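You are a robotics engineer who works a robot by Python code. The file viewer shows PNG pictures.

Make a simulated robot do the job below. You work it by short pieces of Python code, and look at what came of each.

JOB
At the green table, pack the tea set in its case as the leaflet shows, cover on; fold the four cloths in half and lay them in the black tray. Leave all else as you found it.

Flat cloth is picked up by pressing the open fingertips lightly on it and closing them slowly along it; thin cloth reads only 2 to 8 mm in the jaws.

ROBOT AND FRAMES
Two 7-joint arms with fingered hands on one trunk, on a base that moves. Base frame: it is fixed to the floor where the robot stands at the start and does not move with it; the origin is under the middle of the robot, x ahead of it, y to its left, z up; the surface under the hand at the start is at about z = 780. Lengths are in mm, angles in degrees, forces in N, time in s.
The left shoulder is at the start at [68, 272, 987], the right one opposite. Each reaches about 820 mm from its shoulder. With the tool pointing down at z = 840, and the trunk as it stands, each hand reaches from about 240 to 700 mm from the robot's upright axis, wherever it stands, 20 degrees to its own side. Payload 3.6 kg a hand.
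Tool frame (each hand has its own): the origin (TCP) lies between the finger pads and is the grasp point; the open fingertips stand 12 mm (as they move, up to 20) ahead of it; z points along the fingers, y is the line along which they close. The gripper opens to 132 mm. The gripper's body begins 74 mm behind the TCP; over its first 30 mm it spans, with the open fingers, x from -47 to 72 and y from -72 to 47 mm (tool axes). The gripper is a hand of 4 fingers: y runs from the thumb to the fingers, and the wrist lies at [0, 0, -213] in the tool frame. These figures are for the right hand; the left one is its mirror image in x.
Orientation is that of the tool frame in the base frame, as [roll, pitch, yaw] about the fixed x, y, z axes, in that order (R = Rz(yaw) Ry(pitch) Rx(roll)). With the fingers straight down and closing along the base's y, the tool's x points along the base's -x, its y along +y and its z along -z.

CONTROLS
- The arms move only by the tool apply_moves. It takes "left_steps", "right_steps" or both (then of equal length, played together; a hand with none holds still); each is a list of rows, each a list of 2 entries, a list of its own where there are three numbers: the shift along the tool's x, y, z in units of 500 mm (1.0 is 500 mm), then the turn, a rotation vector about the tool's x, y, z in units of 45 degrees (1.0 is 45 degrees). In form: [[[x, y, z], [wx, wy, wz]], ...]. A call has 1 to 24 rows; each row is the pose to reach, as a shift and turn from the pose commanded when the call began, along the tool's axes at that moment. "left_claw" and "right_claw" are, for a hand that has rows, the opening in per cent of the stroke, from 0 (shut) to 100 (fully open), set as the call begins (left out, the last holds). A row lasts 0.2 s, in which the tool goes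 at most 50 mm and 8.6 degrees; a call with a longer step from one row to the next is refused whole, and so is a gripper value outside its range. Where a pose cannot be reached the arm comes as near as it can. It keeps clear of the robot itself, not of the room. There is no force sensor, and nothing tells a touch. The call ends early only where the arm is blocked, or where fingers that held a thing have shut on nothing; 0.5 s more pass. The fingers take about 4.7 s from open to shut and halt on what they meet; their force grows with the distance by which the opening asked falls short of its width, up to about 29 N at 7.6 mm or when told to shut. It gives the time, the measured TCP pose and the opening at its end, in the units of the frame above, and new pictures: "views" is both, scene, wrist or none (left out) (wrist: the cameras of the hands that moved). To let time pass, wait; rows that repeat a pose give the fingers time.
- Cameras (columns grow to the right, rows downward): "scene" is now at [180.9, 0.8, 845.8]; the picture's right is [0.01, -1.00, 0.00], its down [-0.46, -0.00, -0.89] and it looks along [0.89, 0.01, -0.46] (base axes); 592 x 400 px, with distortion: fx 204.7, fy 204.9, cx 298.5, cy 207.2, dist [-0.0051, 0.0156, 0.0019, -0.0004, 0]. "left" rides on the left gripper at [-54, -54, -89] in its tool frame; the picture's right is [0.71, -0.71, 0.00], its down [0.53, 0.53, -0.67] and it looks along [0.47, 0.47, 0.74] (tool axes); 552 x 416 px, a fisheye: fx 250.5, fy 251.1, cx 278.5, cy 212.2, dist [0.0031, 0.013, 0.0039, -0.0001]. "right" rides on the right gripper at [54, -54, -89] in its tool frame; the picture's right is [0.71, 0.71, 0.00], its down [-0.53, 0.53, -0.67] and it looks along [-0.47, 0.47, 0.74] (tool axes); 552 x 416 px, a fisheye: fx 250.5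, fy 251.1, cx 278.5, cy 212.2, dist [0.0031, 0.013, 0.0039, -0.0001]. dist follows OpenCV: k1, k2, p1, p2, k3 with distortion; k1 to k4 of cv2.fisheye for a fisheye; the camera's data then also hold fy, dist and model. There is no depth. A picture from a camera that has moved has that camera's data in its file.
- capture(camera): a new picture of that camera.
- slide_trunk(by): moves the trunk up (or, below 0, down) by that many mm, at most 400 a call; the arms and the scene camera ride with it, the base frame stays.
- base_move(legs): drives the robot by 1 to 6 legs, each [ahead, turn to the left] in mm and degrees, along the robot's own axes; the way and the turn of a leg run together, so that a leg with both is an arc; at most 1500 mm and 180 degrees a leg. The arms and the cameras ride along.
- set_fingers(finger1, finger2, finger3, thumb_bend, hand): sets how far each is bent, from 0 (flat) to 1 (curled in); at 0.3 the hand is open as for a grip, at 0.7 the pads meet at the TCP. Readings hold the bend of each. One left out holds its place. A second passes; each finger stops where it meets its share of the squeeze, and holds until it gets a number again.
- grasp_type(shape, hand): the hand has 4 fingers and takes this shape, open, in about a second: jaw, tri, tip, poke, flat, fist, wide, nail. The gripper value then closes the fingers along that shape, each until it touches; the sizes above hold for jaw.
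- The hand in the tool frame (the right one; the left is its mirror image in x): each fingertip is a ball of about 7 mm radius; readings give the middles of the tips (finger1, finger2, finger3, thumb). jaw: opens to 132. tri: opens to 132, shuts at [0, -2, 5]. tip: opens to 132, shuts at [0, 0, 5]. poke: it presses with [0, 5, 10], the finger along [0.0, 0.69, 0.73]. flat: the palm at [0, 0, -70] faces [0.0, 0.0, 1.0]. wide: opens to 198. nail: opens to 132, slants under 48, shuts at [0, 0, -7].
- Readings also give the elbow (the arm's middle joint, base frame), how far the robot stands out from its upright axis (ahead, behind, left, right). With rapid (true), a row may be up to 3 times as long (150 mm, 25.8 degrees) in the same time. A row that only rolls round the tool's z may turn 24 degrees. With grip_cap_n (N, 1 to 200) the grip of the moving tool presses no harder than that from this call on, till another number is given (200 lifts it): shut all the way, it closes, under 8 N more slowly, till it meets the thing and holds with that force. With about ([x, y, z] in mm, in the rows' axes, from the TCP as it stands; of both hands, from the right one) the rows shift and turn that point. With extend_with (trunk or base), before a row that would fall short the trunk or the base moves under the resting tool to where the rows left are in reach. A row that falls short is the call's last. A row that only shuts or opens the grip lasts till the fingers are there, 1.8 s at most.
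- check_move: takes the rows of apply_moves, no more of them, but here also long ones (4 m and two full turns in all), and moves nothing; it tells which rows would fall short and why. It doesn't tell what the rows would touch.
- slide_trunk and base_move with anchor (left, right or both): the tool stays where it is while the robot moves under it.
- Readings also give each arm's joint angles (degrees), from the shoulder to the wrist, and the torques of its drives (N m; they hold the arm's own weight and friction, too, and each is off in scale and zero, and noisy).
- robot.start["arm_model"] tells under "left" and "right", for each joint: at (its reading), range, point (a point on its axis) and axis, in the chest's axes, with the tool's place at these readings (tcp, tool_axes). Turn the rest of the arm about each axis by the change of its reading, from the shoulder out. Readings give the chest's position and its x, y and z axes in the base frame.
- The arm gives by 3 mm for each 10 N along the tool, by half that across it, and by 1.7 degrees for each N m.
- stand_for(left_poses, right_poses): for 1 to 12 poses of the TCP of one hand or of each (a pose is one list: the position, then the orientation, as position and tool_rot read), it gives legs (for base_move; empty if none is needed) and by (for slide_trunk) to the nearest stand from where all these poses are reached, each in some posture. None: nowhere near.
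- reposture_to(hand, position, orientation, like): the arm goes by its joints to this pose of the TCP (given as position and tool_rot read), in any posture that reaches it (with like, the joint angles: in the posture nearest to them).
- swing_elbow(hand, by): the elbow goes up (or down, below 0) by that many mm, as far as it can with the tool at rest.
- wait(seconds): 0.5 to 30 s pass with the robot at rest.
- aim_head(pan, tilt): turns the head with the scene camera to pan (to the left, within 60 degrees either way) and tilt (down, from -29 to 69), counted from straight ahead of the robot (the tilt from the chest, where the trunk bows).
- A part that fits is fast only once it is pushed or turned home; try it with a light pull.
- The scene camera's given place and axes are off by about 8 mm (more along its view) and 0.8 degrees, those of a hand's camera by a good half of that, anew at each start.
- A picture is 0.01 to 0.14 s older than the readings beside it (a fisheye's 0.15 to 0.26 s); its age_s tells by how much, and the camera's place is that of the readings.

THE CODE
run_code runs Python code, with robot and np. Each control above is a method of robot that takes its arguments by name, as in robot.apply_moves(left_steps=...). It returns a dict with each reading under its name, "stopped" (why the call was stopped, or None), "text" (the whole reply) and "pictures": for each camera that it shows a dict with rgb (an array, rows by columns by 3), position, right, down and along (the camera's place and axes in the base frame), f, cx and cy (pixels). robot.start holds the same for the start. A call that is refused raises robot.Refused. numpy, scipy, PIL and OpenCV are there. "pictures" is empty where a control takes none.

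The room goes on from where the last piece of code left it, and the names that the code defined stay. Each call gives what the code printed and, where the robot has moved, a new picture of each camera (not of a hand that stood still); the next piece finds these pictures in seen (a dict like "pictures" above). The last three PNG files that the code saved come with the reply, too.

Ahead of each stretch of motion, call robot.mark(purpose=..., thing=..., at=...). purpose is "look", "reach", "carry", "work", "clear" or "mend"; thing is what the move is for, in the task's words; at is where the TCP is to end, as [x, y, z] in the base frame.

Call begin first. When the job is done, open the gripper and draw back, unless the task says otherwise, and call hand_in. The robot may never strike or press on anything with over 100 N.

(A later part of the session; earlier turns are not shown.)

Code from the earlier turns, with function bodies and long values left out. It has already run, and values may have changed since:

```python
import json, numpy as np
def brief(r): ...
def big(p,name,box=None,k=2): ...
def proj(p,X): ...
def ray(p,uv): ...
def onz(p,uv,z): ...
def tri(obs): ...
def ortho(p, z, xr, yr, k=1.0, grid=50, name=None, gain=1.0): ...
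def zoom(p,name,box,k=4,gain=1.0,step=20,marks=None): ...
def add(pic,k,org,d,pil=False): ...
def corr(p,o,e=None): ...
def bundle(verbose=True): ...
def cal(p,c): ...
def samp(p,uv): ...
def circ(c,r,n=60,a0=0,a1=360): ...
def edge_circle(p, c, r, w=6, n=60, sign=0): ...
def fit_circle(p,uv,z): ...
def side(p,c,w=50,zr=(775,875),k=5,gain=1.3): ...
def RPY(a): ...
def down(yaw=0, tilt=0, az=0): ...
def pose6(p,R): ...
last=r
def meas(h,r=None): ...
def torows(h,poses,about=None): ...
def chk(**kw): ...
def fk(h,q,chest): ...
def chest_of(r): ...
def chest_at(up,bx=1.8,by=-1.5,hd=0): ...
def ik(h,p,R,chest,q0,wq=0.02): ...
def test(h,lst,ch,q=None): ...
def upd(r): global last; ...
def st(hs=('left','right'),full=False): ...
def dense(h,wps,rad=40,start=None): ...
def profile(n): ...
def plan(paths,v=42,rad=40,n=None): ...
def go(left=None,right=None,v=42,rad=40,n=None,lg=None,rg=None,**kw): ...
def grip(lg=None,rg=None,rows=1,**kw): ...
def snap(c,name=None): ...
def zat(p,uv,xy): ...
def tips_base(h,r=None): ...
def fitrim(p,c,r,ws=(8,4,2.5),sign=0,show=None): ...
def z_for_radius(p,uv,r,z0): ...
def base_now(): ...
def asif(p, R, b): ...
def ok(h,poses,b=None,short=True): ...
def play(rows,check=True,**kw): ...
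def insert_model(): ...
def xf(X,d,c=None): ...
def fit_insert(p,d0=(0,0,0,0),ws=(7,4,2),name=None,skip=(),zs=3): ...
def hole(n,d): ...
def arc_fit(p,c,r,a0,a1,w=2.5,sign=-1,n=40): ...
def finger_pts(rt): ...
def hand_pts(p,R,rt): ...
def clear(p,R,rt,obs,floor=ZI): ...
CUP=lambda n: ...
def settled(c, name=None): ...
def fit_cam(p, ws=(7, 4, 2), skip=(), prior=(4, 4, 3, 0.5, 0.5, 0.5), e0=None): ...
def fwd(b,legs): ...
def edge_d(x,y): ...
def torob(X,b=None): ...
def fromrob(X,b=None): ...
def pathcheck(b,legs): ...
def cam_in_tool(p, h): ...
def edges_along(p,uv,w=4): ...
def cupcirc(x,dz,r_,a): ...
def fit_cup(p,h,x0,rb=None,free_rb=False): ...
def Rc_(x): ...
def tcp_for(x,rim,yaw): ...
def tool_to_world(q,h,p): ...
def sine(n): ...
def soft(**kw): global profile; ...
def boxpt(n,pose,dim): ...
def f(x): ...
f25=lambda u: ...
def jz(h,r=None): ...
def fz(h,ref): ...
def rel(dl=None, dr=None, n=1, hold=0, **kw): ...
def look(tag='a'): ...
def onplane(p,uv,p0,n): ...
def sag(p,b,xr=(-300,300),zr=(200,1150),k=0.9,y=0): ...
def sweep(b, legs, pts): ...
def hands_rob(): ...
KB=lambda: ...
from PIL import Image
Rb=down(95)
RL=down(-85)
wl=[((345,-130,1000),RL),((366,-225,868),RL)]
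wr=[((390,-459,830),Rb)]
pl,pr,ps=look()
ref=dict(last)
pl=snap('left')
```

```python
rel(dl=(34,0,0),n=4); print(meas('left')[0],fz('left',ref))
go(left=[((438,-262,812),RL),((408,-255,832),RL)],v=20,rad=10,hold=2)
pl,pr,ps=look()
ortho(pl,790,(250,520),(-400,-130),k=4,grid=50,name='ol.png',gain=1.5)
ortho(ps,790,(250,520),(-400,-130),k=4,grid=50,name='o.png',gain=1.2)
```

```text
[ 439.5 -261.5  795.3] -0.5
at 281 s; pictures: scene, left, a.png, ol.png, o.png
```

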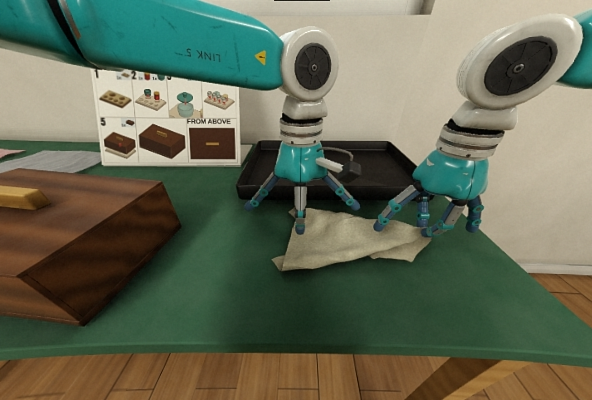

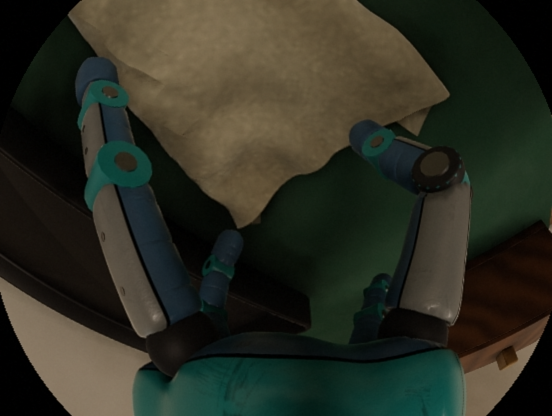

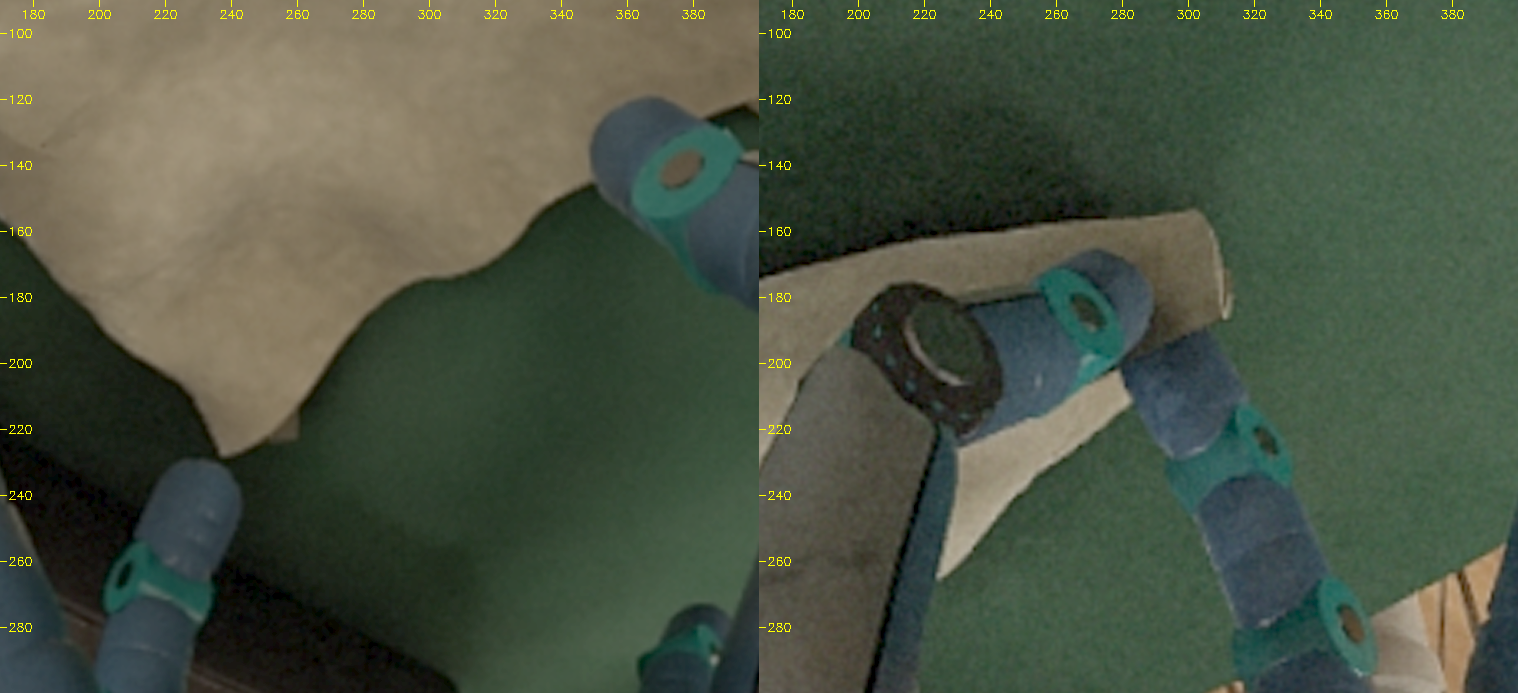

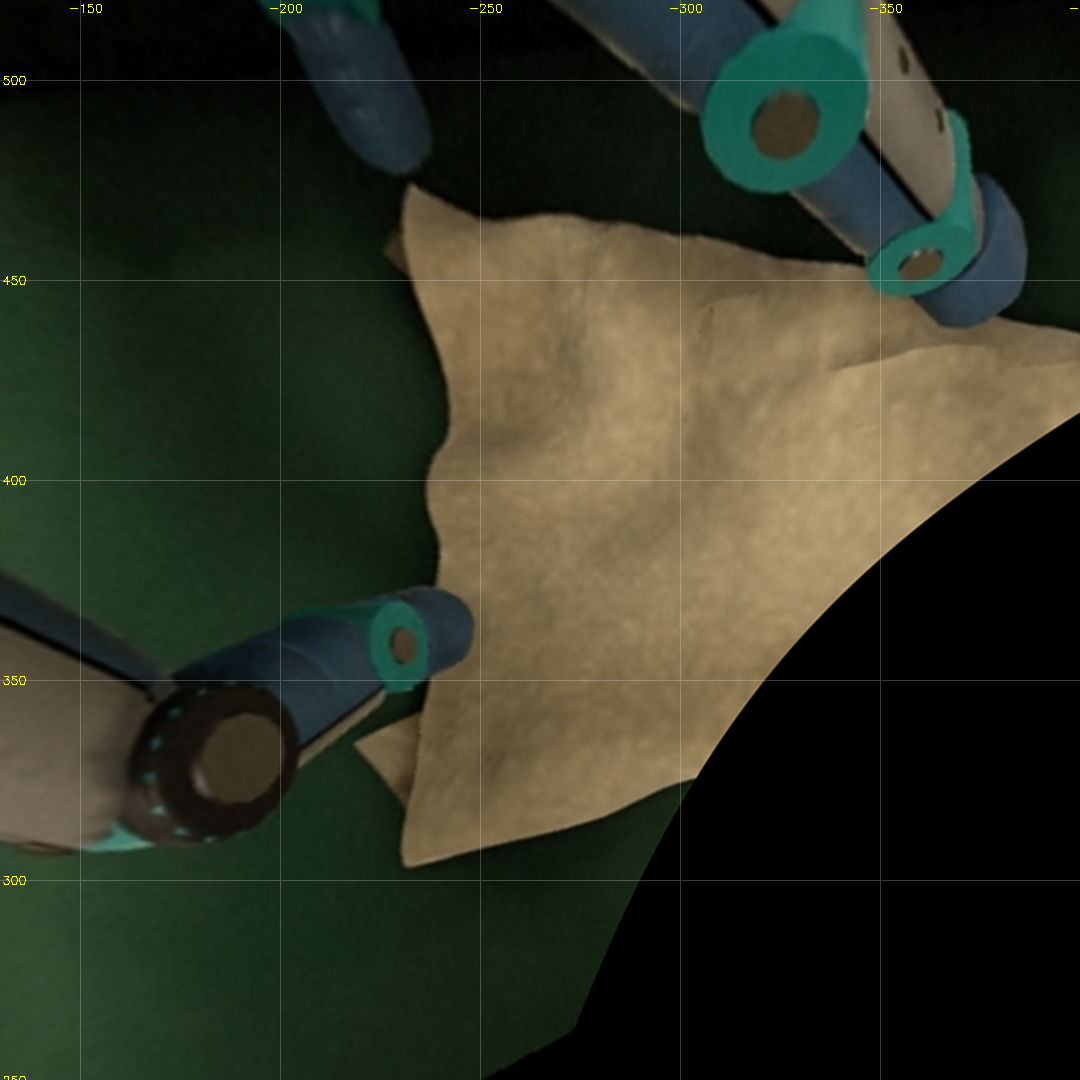

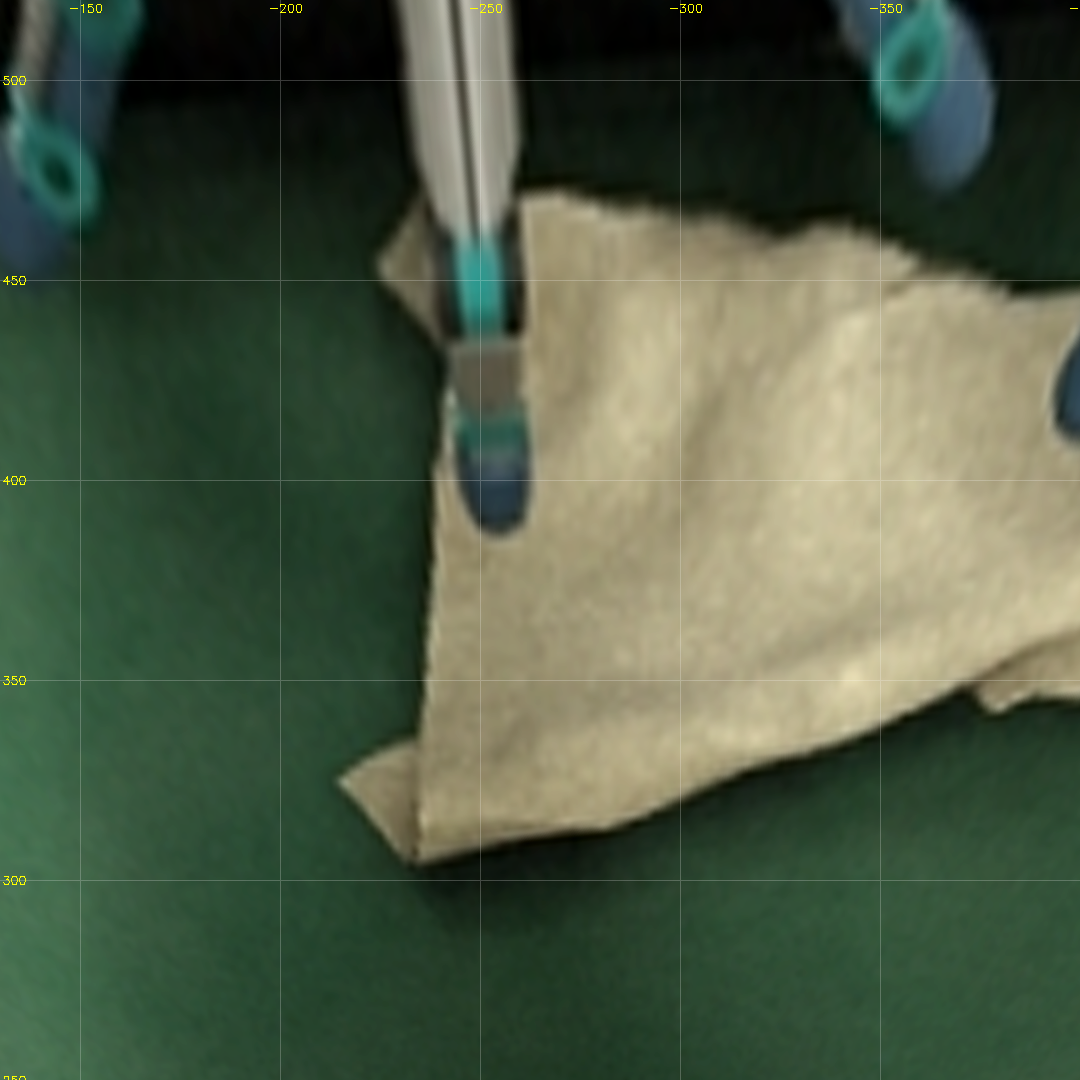

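```python
robot.mark(purpose='mend',thing='cream cloth',at=[380,-262,795])
go(left=[((380,-262,815),RL),((380,-262,805),RL)],v=12,rad=8,lg=60,grip_cap_n=7)
ref=dict(last)
z=meas('left')[0][2]
rel(dl=(0,0,794.3-z),n=2); print(meas('left')[0],fz('left',ref),last['left_opening'] if 'left_opening' in last else '')
pl=snap('left'); ortho(pl,790,(250,520),(-400,-130),k=4,grid=50,name='ol.png',gain=1.5)
st(['left'],True)
```

```text
[ 380.4 -261.9  796.5] 5.6 
left [380.4, -261.9, 796.5] [179.8, 0.0, 95.1] gap 60.3 q [74.0, 14.0, -80.0, 73.0, -106.0, 78.0, -105.0] elbow [254.0, -9.0, 1077.0]
   tips [[-91.6, -0.3, -4.5], [-0.1, 37.2, 5.1], [92.0, 0.5, -6.3], [-0.4, -37.1, 3.9]] bend [0.09, 0.52, 0.09, 0.52] tau [12.46, 1.67, 3.85, 0.74, 0.16, -0.18, 0.05]
t 283.5 base [-63.8, -291.4, 5.2] chest [-56.4, -295.0, 1162.7] out [510.0, 250.0, 350.0, 520.0]
at 283 s; pictures: scene, left, ol.png
```

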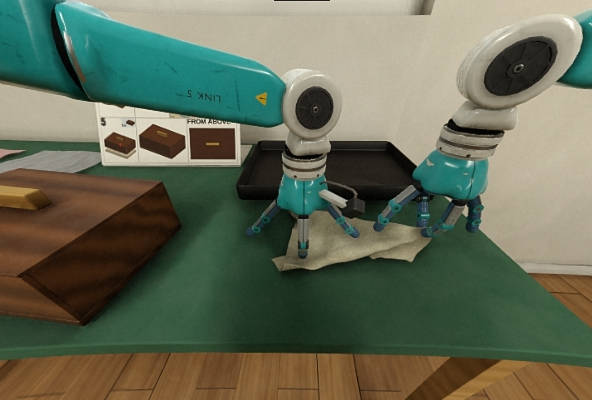

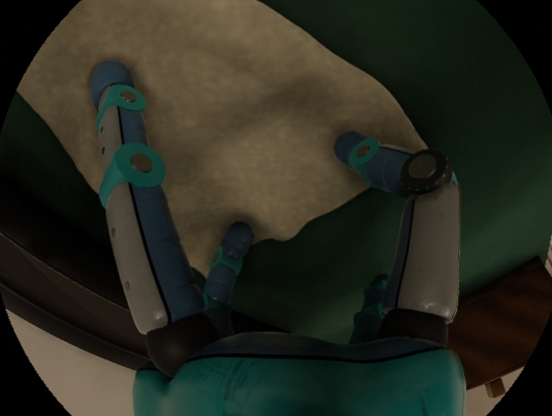

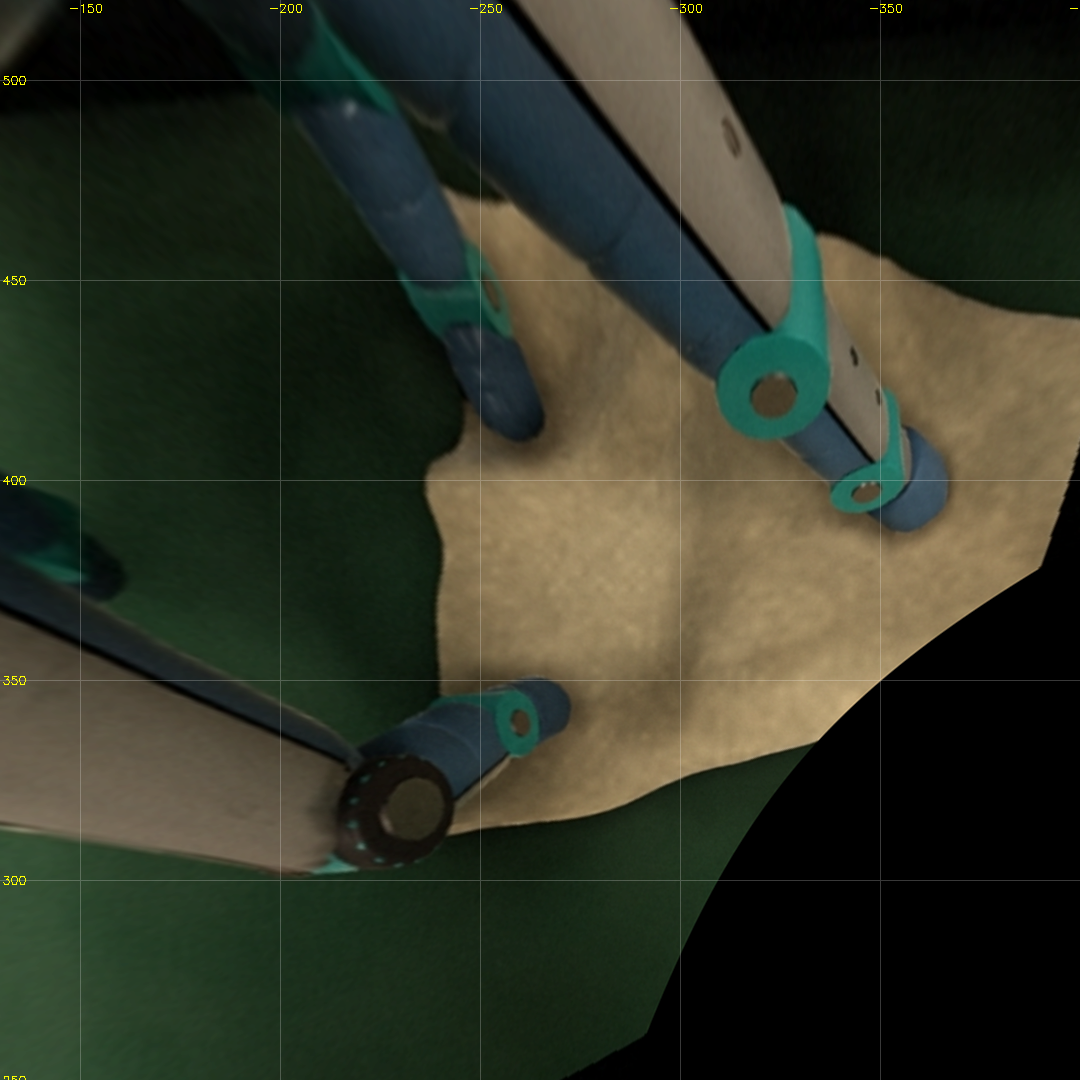

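```python
rel(dl=(0,0,0.3),n=1,left_claw=34/1.32,grip_cap_n=7); st(['left']); print(fz('left',ref))
p1=snap('left')
rel(dl=(0,0,-0.3),n=1,hold=4,left_claw=0,grip_cap_n=7); st(['left'],True); print(fz('left',ref),last['stopped'])
p2=snap('left')
Image.fromarray(np.hstack([zoom(g,None,(170,90,400,300),3.3,1.7) for g in (p1,p2)])).save('a.png')
```

```text
left [379.9, -262.0, 794.5] [-179.9, 0.0, 95.0] gap 33.9 q [73.0, 14.0, -80.0, 73.0, -106.0, 78.0, -106.0] elbow [254.0, -10.0, 1076.0]
t 284.6 base [-63.8, -291.4, 5.2] chest [-56.1, -295.1, 1162.6] out [510.0, 250.0, 350.0, 520.0]
0.6
left [380.3, -262.1, 794.9] [-179.9, 0.0, 95.0] gap 16.9 q [74.0, 14.0, -80.0, 73.0, -106.0, 78.0, -106.0] elbow [254.0, -10.0, 1076.0]
   tips [[-82.8, 0.2, 0.4], [0.0, 8.1, 1.8], [76.4, -0.6, 3.9], [0.3, -10.0, 1.8]] bend [0.18, 0.71, 0.27, 0.65] tau [14.31, 2.2, 4.64, 0.85, 0.16, 0.13, 0.06]
t 286.3 base [-63.8, -291.4, 5.2] chest [-56.0, -295.1, 1162.6] out [510.0, 250.0, 350.0, 520.0]
1.5 None
at 287 s; pictures: scene, left, a.png
```

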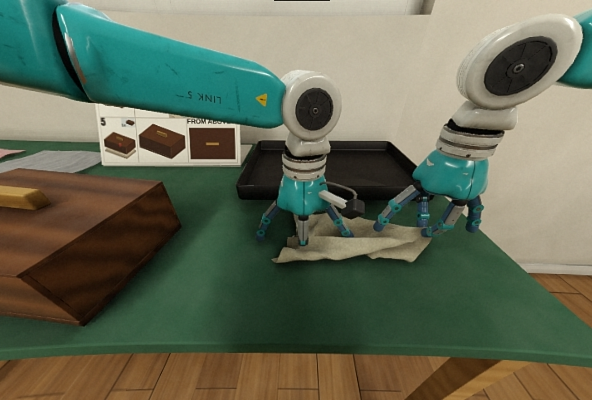

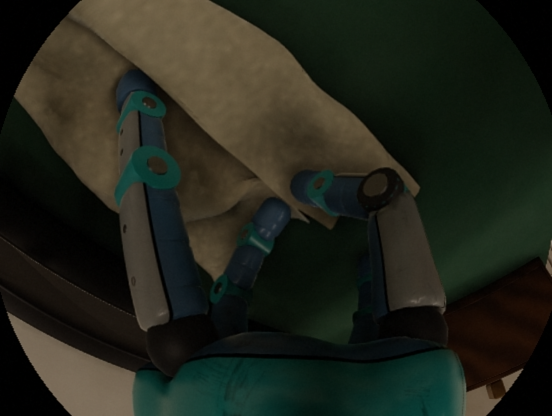

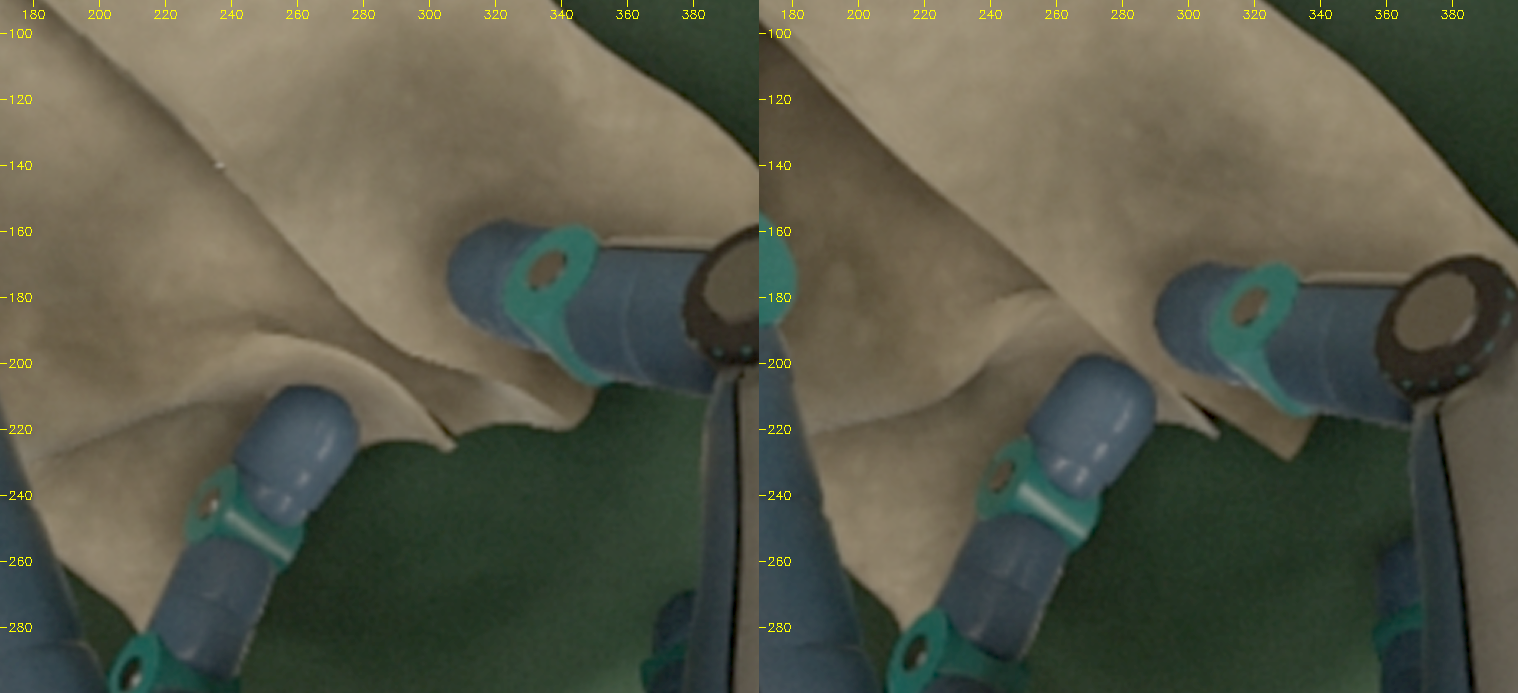

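```python
robot.mark(purpose='mend',thing='cream cloth',at=[380,-258,850])
rel(dl=(0,0,0),n=1,hold=2,left_claw=0,grip_cap_n=7); st(['left'],True)
soft(left=[((380,-258,850),RL)],right=[((388,-462,850),Rb)],v=10,hold=2)
st(full=True)
pl,pr,ps=look()
Image.fromarray(ps['rgb']).resize((1480,1000),Image.LANCZOS).save('s.png')
```

```text
left [379.8, -262.4, 795.4] [-180.0, 0.0, 95.0] gap 13.5 q [74.0, 14.0, -80.0, 73.0, -106.0, 78.0, -106.0] elbow [254.0, -10.0, 1076.0]
   tips [[-83.5, 0.7, 1.6], [0.0, 8.1, 1.8], [76.4, -0.6, 3.9], [-0.1, -9.4, 2.5]] bend [0.18, 0.71, 0.27, 0.66] tau [13.56, 2.21, 4.54, 0.74, 0.05, 0.0, 0.06]
t 287.4 base [-63.8, -291.4, 5.2] chest [-56.2, -295.1, 1162.6] out [510.0, 250.0, 350.0, 520.0]
left [380.4, -258.1, 848.7] [-179.9, 0.0, 95.0] gap 12.7 q [78.0, 17.0, -77.0, 79.0, -102.0, 83.0, -103.0] elbow [262.0, 4.0, 1105.0]
   tips [[-83.5, 0.7, 1.6], [0.1, 6.8, 1.3], [76.4, -0.6, 3.9], [0.4, -9.0, 2.9]] bend [0.18, 0.71, 0.27, 0.67] tau [14.41, 2.82, 5.36, 0.84, 0.04, 0.07, 0.07]
right [388.3, -461.8, 849.9] [180.0, -0.1, -84.8] gap 0.0 q [65.0, 51.0, -72.0, 105.0, 76.0, -82.0, -113.0] elbow [272.0, -723.0, 1111.0]
   tips [[75.9, 0.2, 3.2], [0.1, 7.1, 5.2], [-74.9, -0.6, 4.0], [-0.2, -5.8, 6.7]] bend [0.27, 0.69, 0.28, 0.7] tau [11.6, 5.74, 6.23, 0.88, 0.09, 0.03, 0.07]
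t 289.5 base [-63.8, -291.4, 5.2] chest [-56.0, -295.2, 1162.6] out [510.0, 250.0, 350.0, 520.0]
at 290 s; pictures: scene, right, left, a.png, s.png
```

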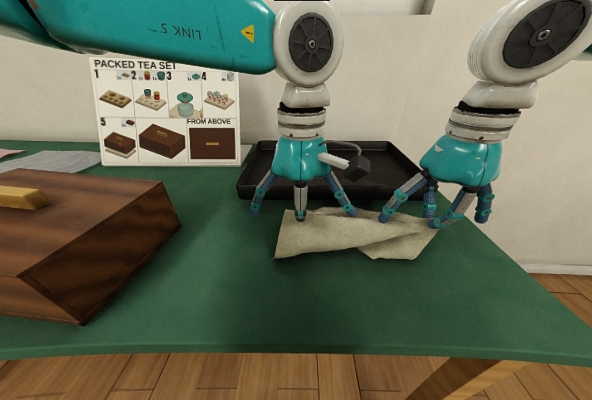

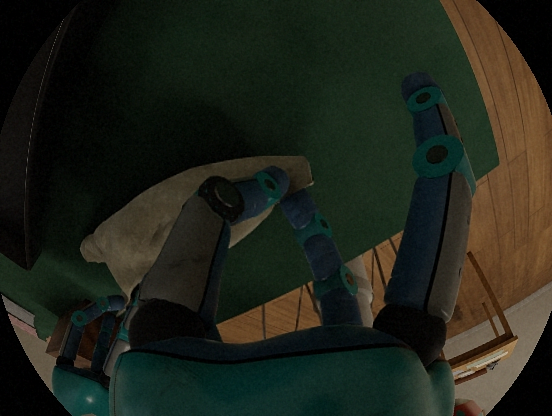

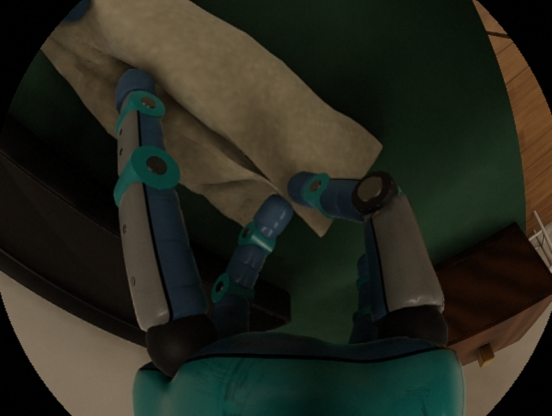

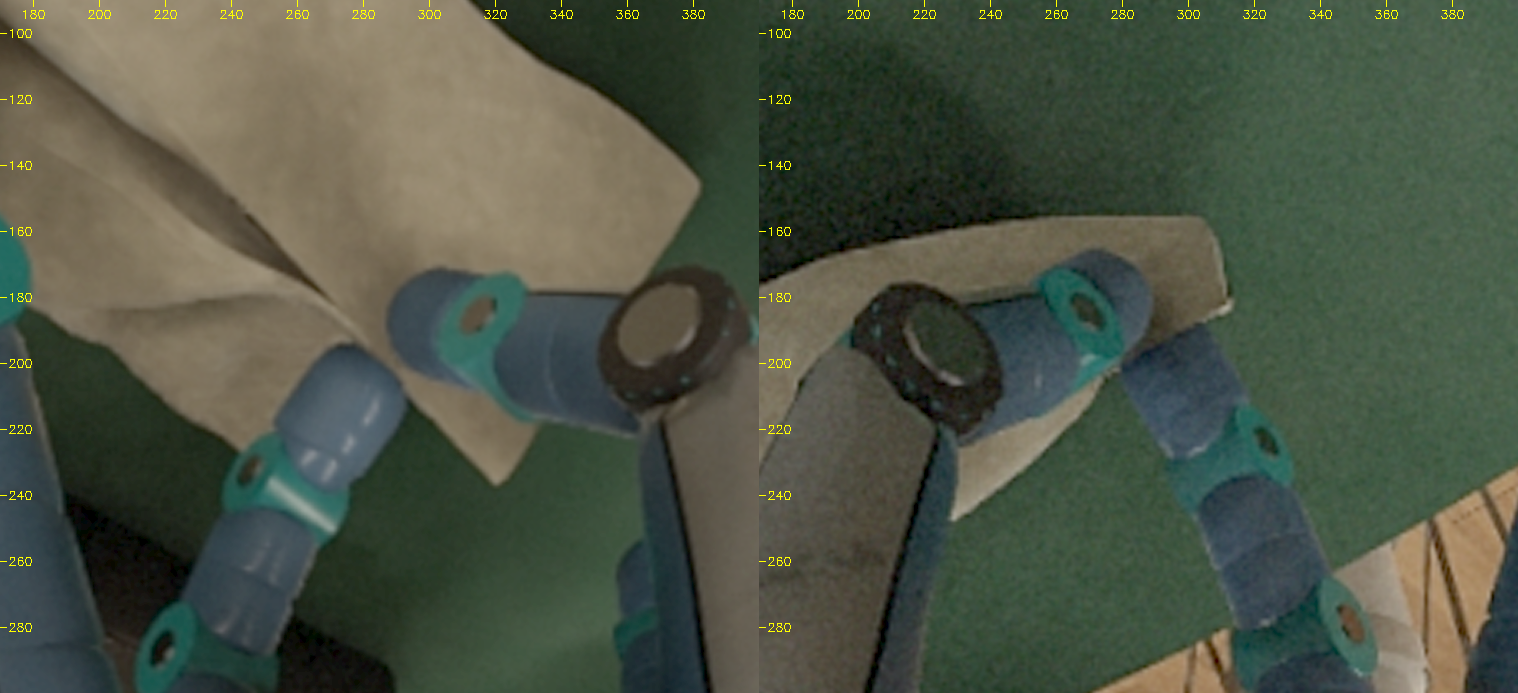

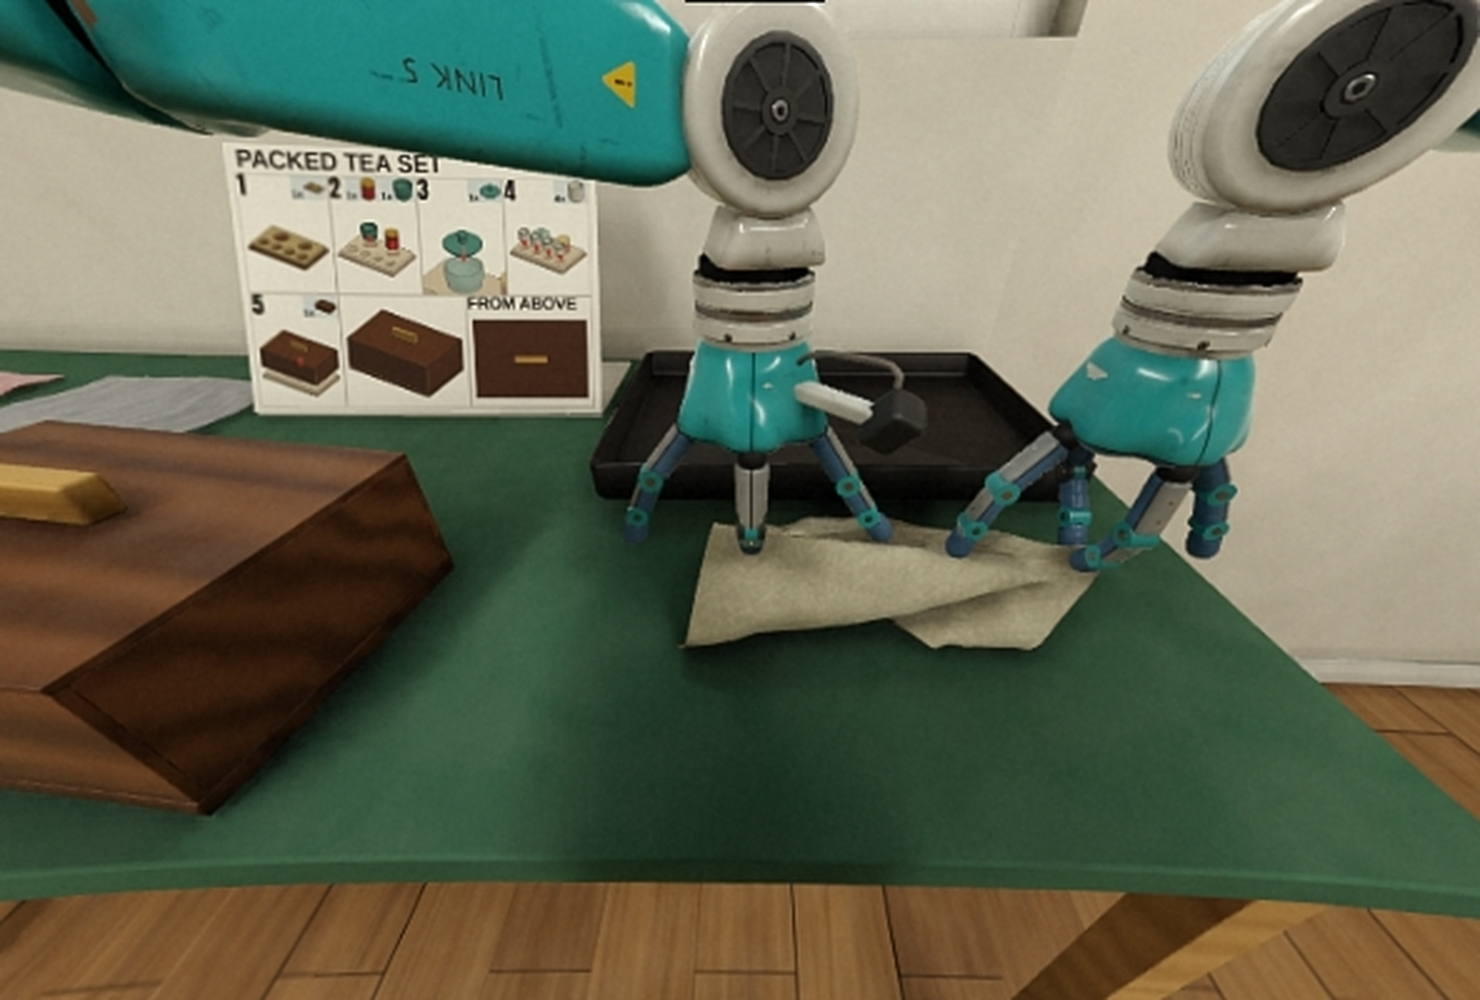

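```python
robot.mark(purpose='mend',thing='cream cloth',at=[388,-255,965])
soft(left=[((388,-256,965),RL)],right=[((402,-461,965),Rb)],v=16,hold=4)
st()
pl,pr,ps=look()
Image.fromarray(ps['rgb']).resize((1480,1000),Image.LANCZOS).save('s.png')
Image.fromarray(np.hstack([zoom(g,None,(60,0,460,330),2.3,1.7) for g in (pl,pr)])).save('a.png')
```

```text
left [387.8, -255.8, 965.1] [-179.9, 0.1, 95.0] gap 12.7 q [87.0, 21.0, -69.0, 82.0, -93.0, 93.0, -103.0] elbow [271.0, 9.0, 1167.0]
right [402.6, -460.6, 965.2] [180.0, 0.0, -84.7] gap 0.0 q [76.0, 55.0, -66.0, 106.0, 89.0, -92.0, -114.0] elbow [280.0, -723.0, 1173.0]
t 292.6 base [-63.8, -291.4, 5.2] chest [-55.9, -295.1, 1162.7] out [520.0, 250.0, 360.0, 520.0]
at 293 s; pictures: scene, right, left, s.png, a.png
```

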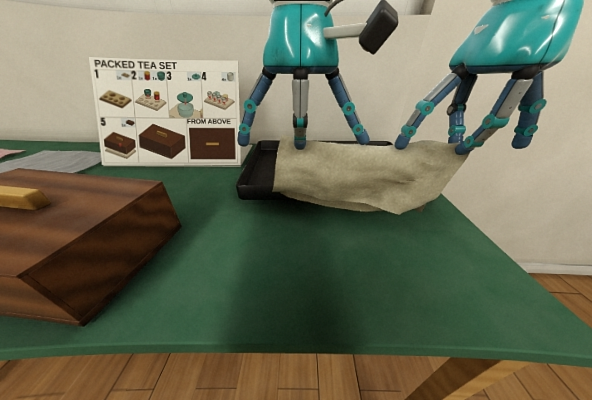

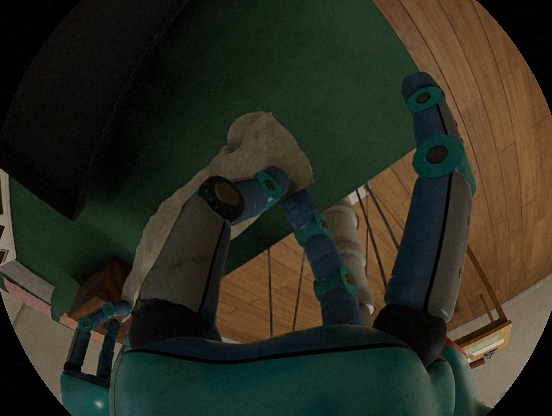

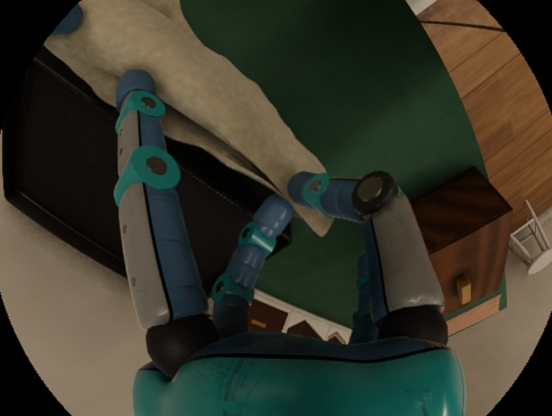

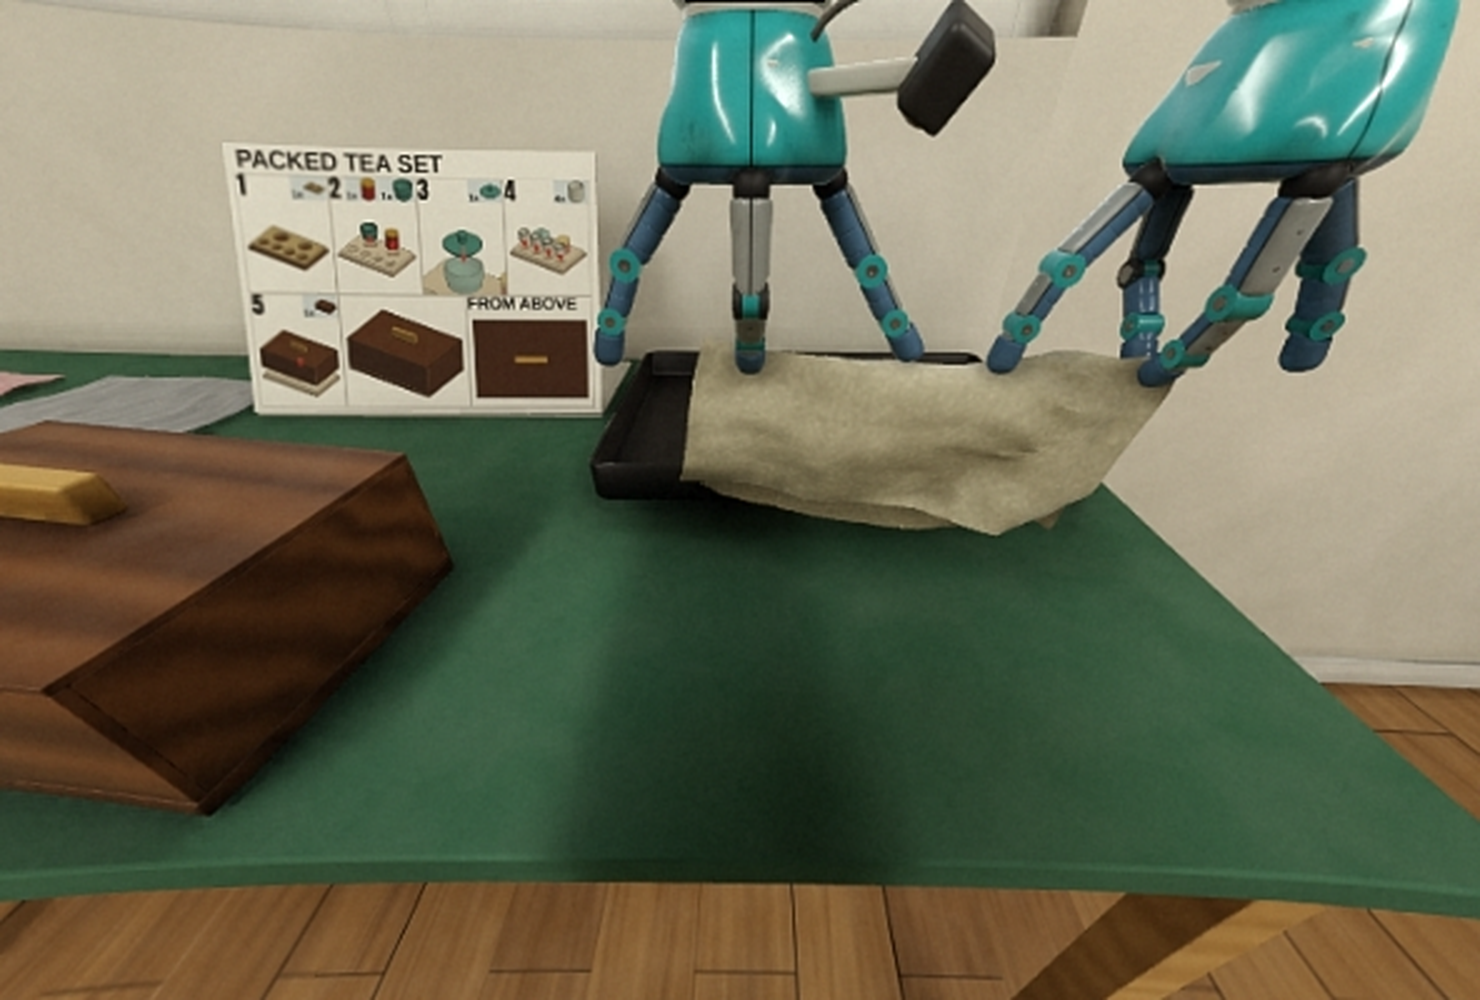

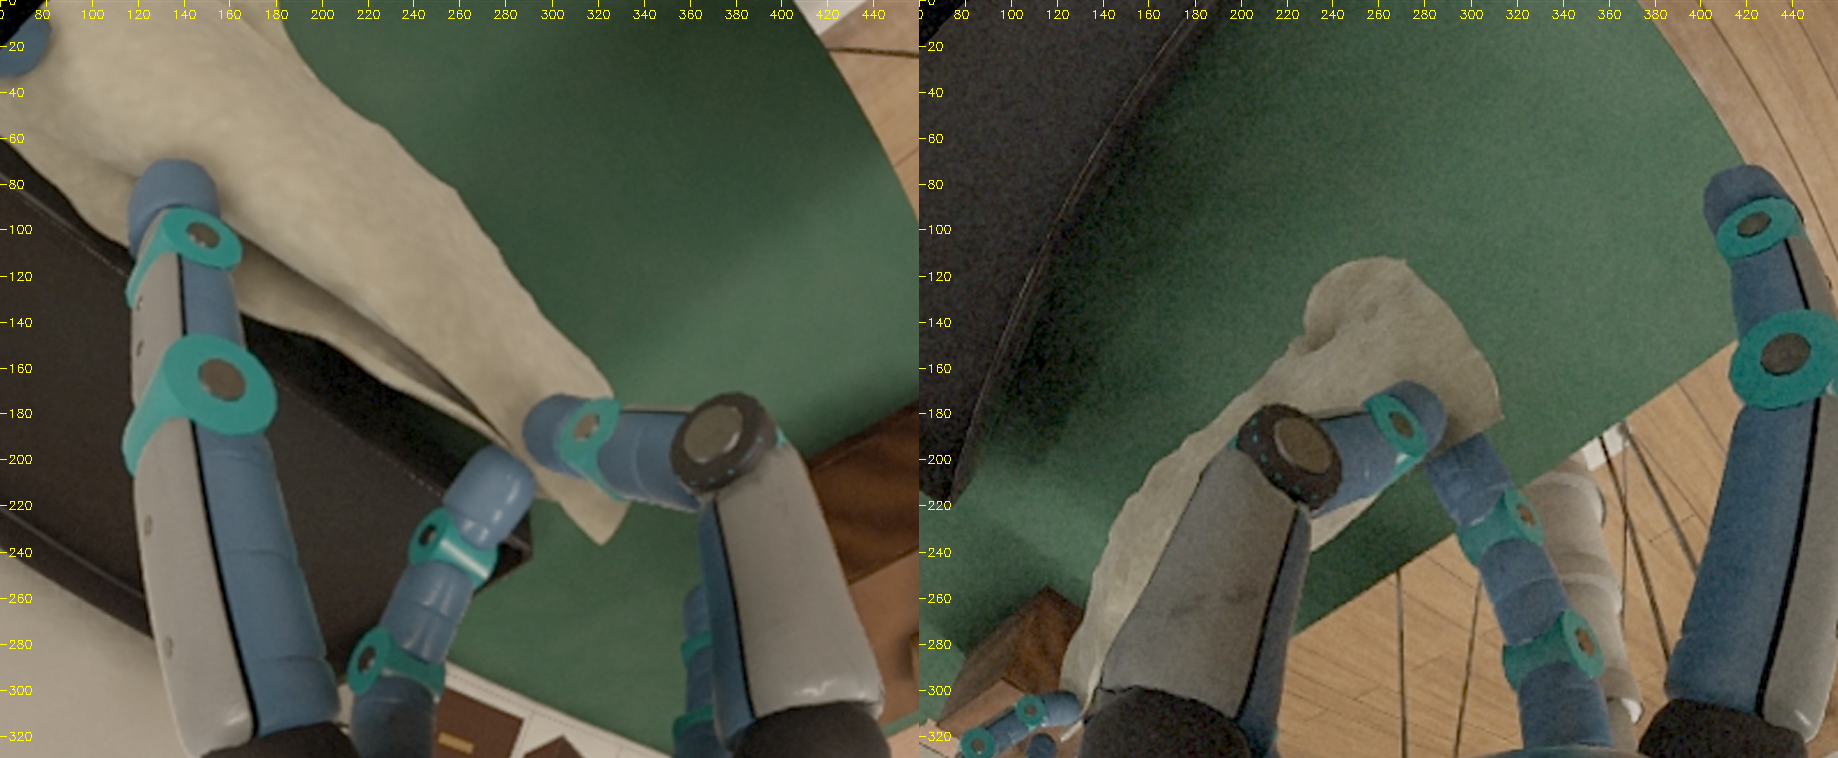

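```python
zoom(ps,'z.png',(255,120,485,235),7,1.2,10)
n=np.array([np.cos(np.radians(4)),np.sin(np.radians(4)),0])
for uv in [(280,138),(273,192),(283,195),(330,207),(360,211),(399,214),(420,210),(438,196),(468,153)]:
    d=ray(ps,uv); o=ps['position']; 
    print(uv,[np.round(o+d*((np.array([x,-256,0])-o)@n)/(d@n)).tolist() for x in (370,385)])
```

```text
(280, 138) [[368.0, -231.0, 971.0], [383.0, -228.0, 966.0]]
(273, 192) [[367.0, -216.0, 890.0], [382.0, -213.0, 881.0]]
(283, 195) [[368.0, -231.0, 885.0], [383.0, -228.0, 876.0]]
(330, 207) [[373.0, -303.0, 865.0], [388.0, -305.0, 854.0]]
(360, 211) [[377.0, -351.0, 858.0], [392.0, -355.0, 847.0]]
(399, 214) [[381.0, -413.0, 854.0], [396.0, -420.0, 842.0]]
(420, 210) [[383.0, -442.0, 862.0], [399.0, -452.0, 852.0]]
(438, 196) [[384.0, -459.0, 889.0], [400.0, -470.0, 879.0]]
(468, 153) [[385.0, -471.0, 954.0], [401.0, -482.0, 949.0]]
at 293 s; pictures: z.png
```

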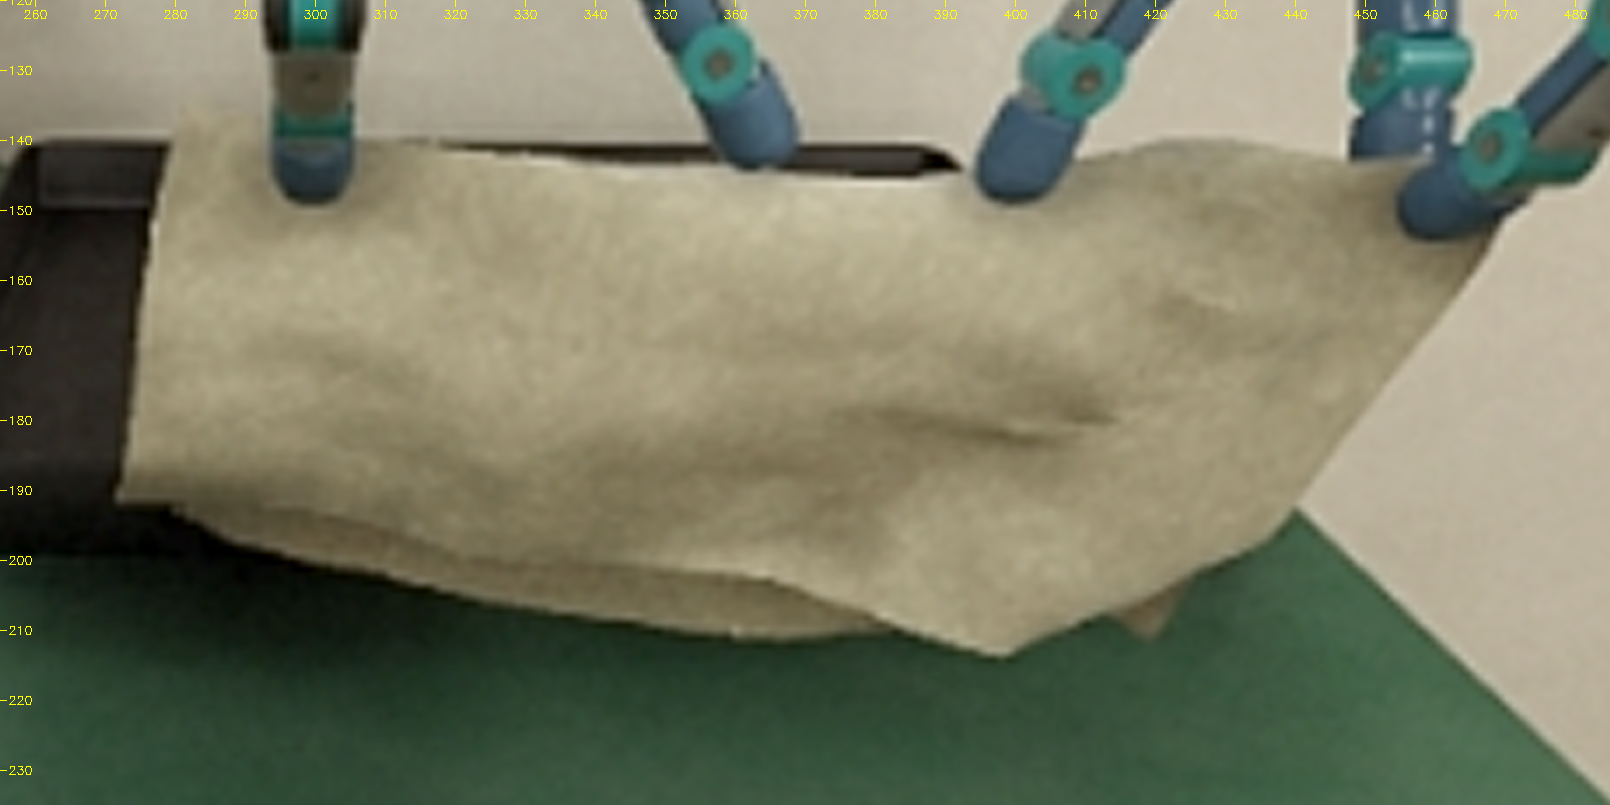

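```python
psA=ps
robot.mark(purpose='carry',thing='cream cloth',at=[395,-358,965])
r=upd(robot.slide_trunk(by=-105,anchor='both')); print(r['stopped'])
st()
pl,pr,ps=look(); psB=ps
Image.fromarray(ps['rgb']).resize((1480,1000),Image.LANCZOS).save('s.png')
zoom(ps,'z.png',(255,20,520,170),6,1.2,10)
```

```text
None
left [388.3, -255.5, 965.2] [-179.8, 0.1, 94.9] gap 12.7 q [98.0, 24.0, -62.0, 82.0, -86.0, 102.0, -102.0] elbow [280.0, 6.0, 1116.0]
right [402.5, -460.7, 965.6] [179.9, 0.1, -85.1] gap 0.0 q [88.0, 59.0, -60.0, 105.0, 101.0, -101.0, -113.0] elbow [288.0, -720.0, 1119.0]
t 295.7 base [-63.8, -291.4, 5.2] chest [-45.7, -294.1, 1056.8] out [520.0, 250.0, 350.0, 520.0]
at 296 s; pictures: scene, a.png, s.png, z.png
```

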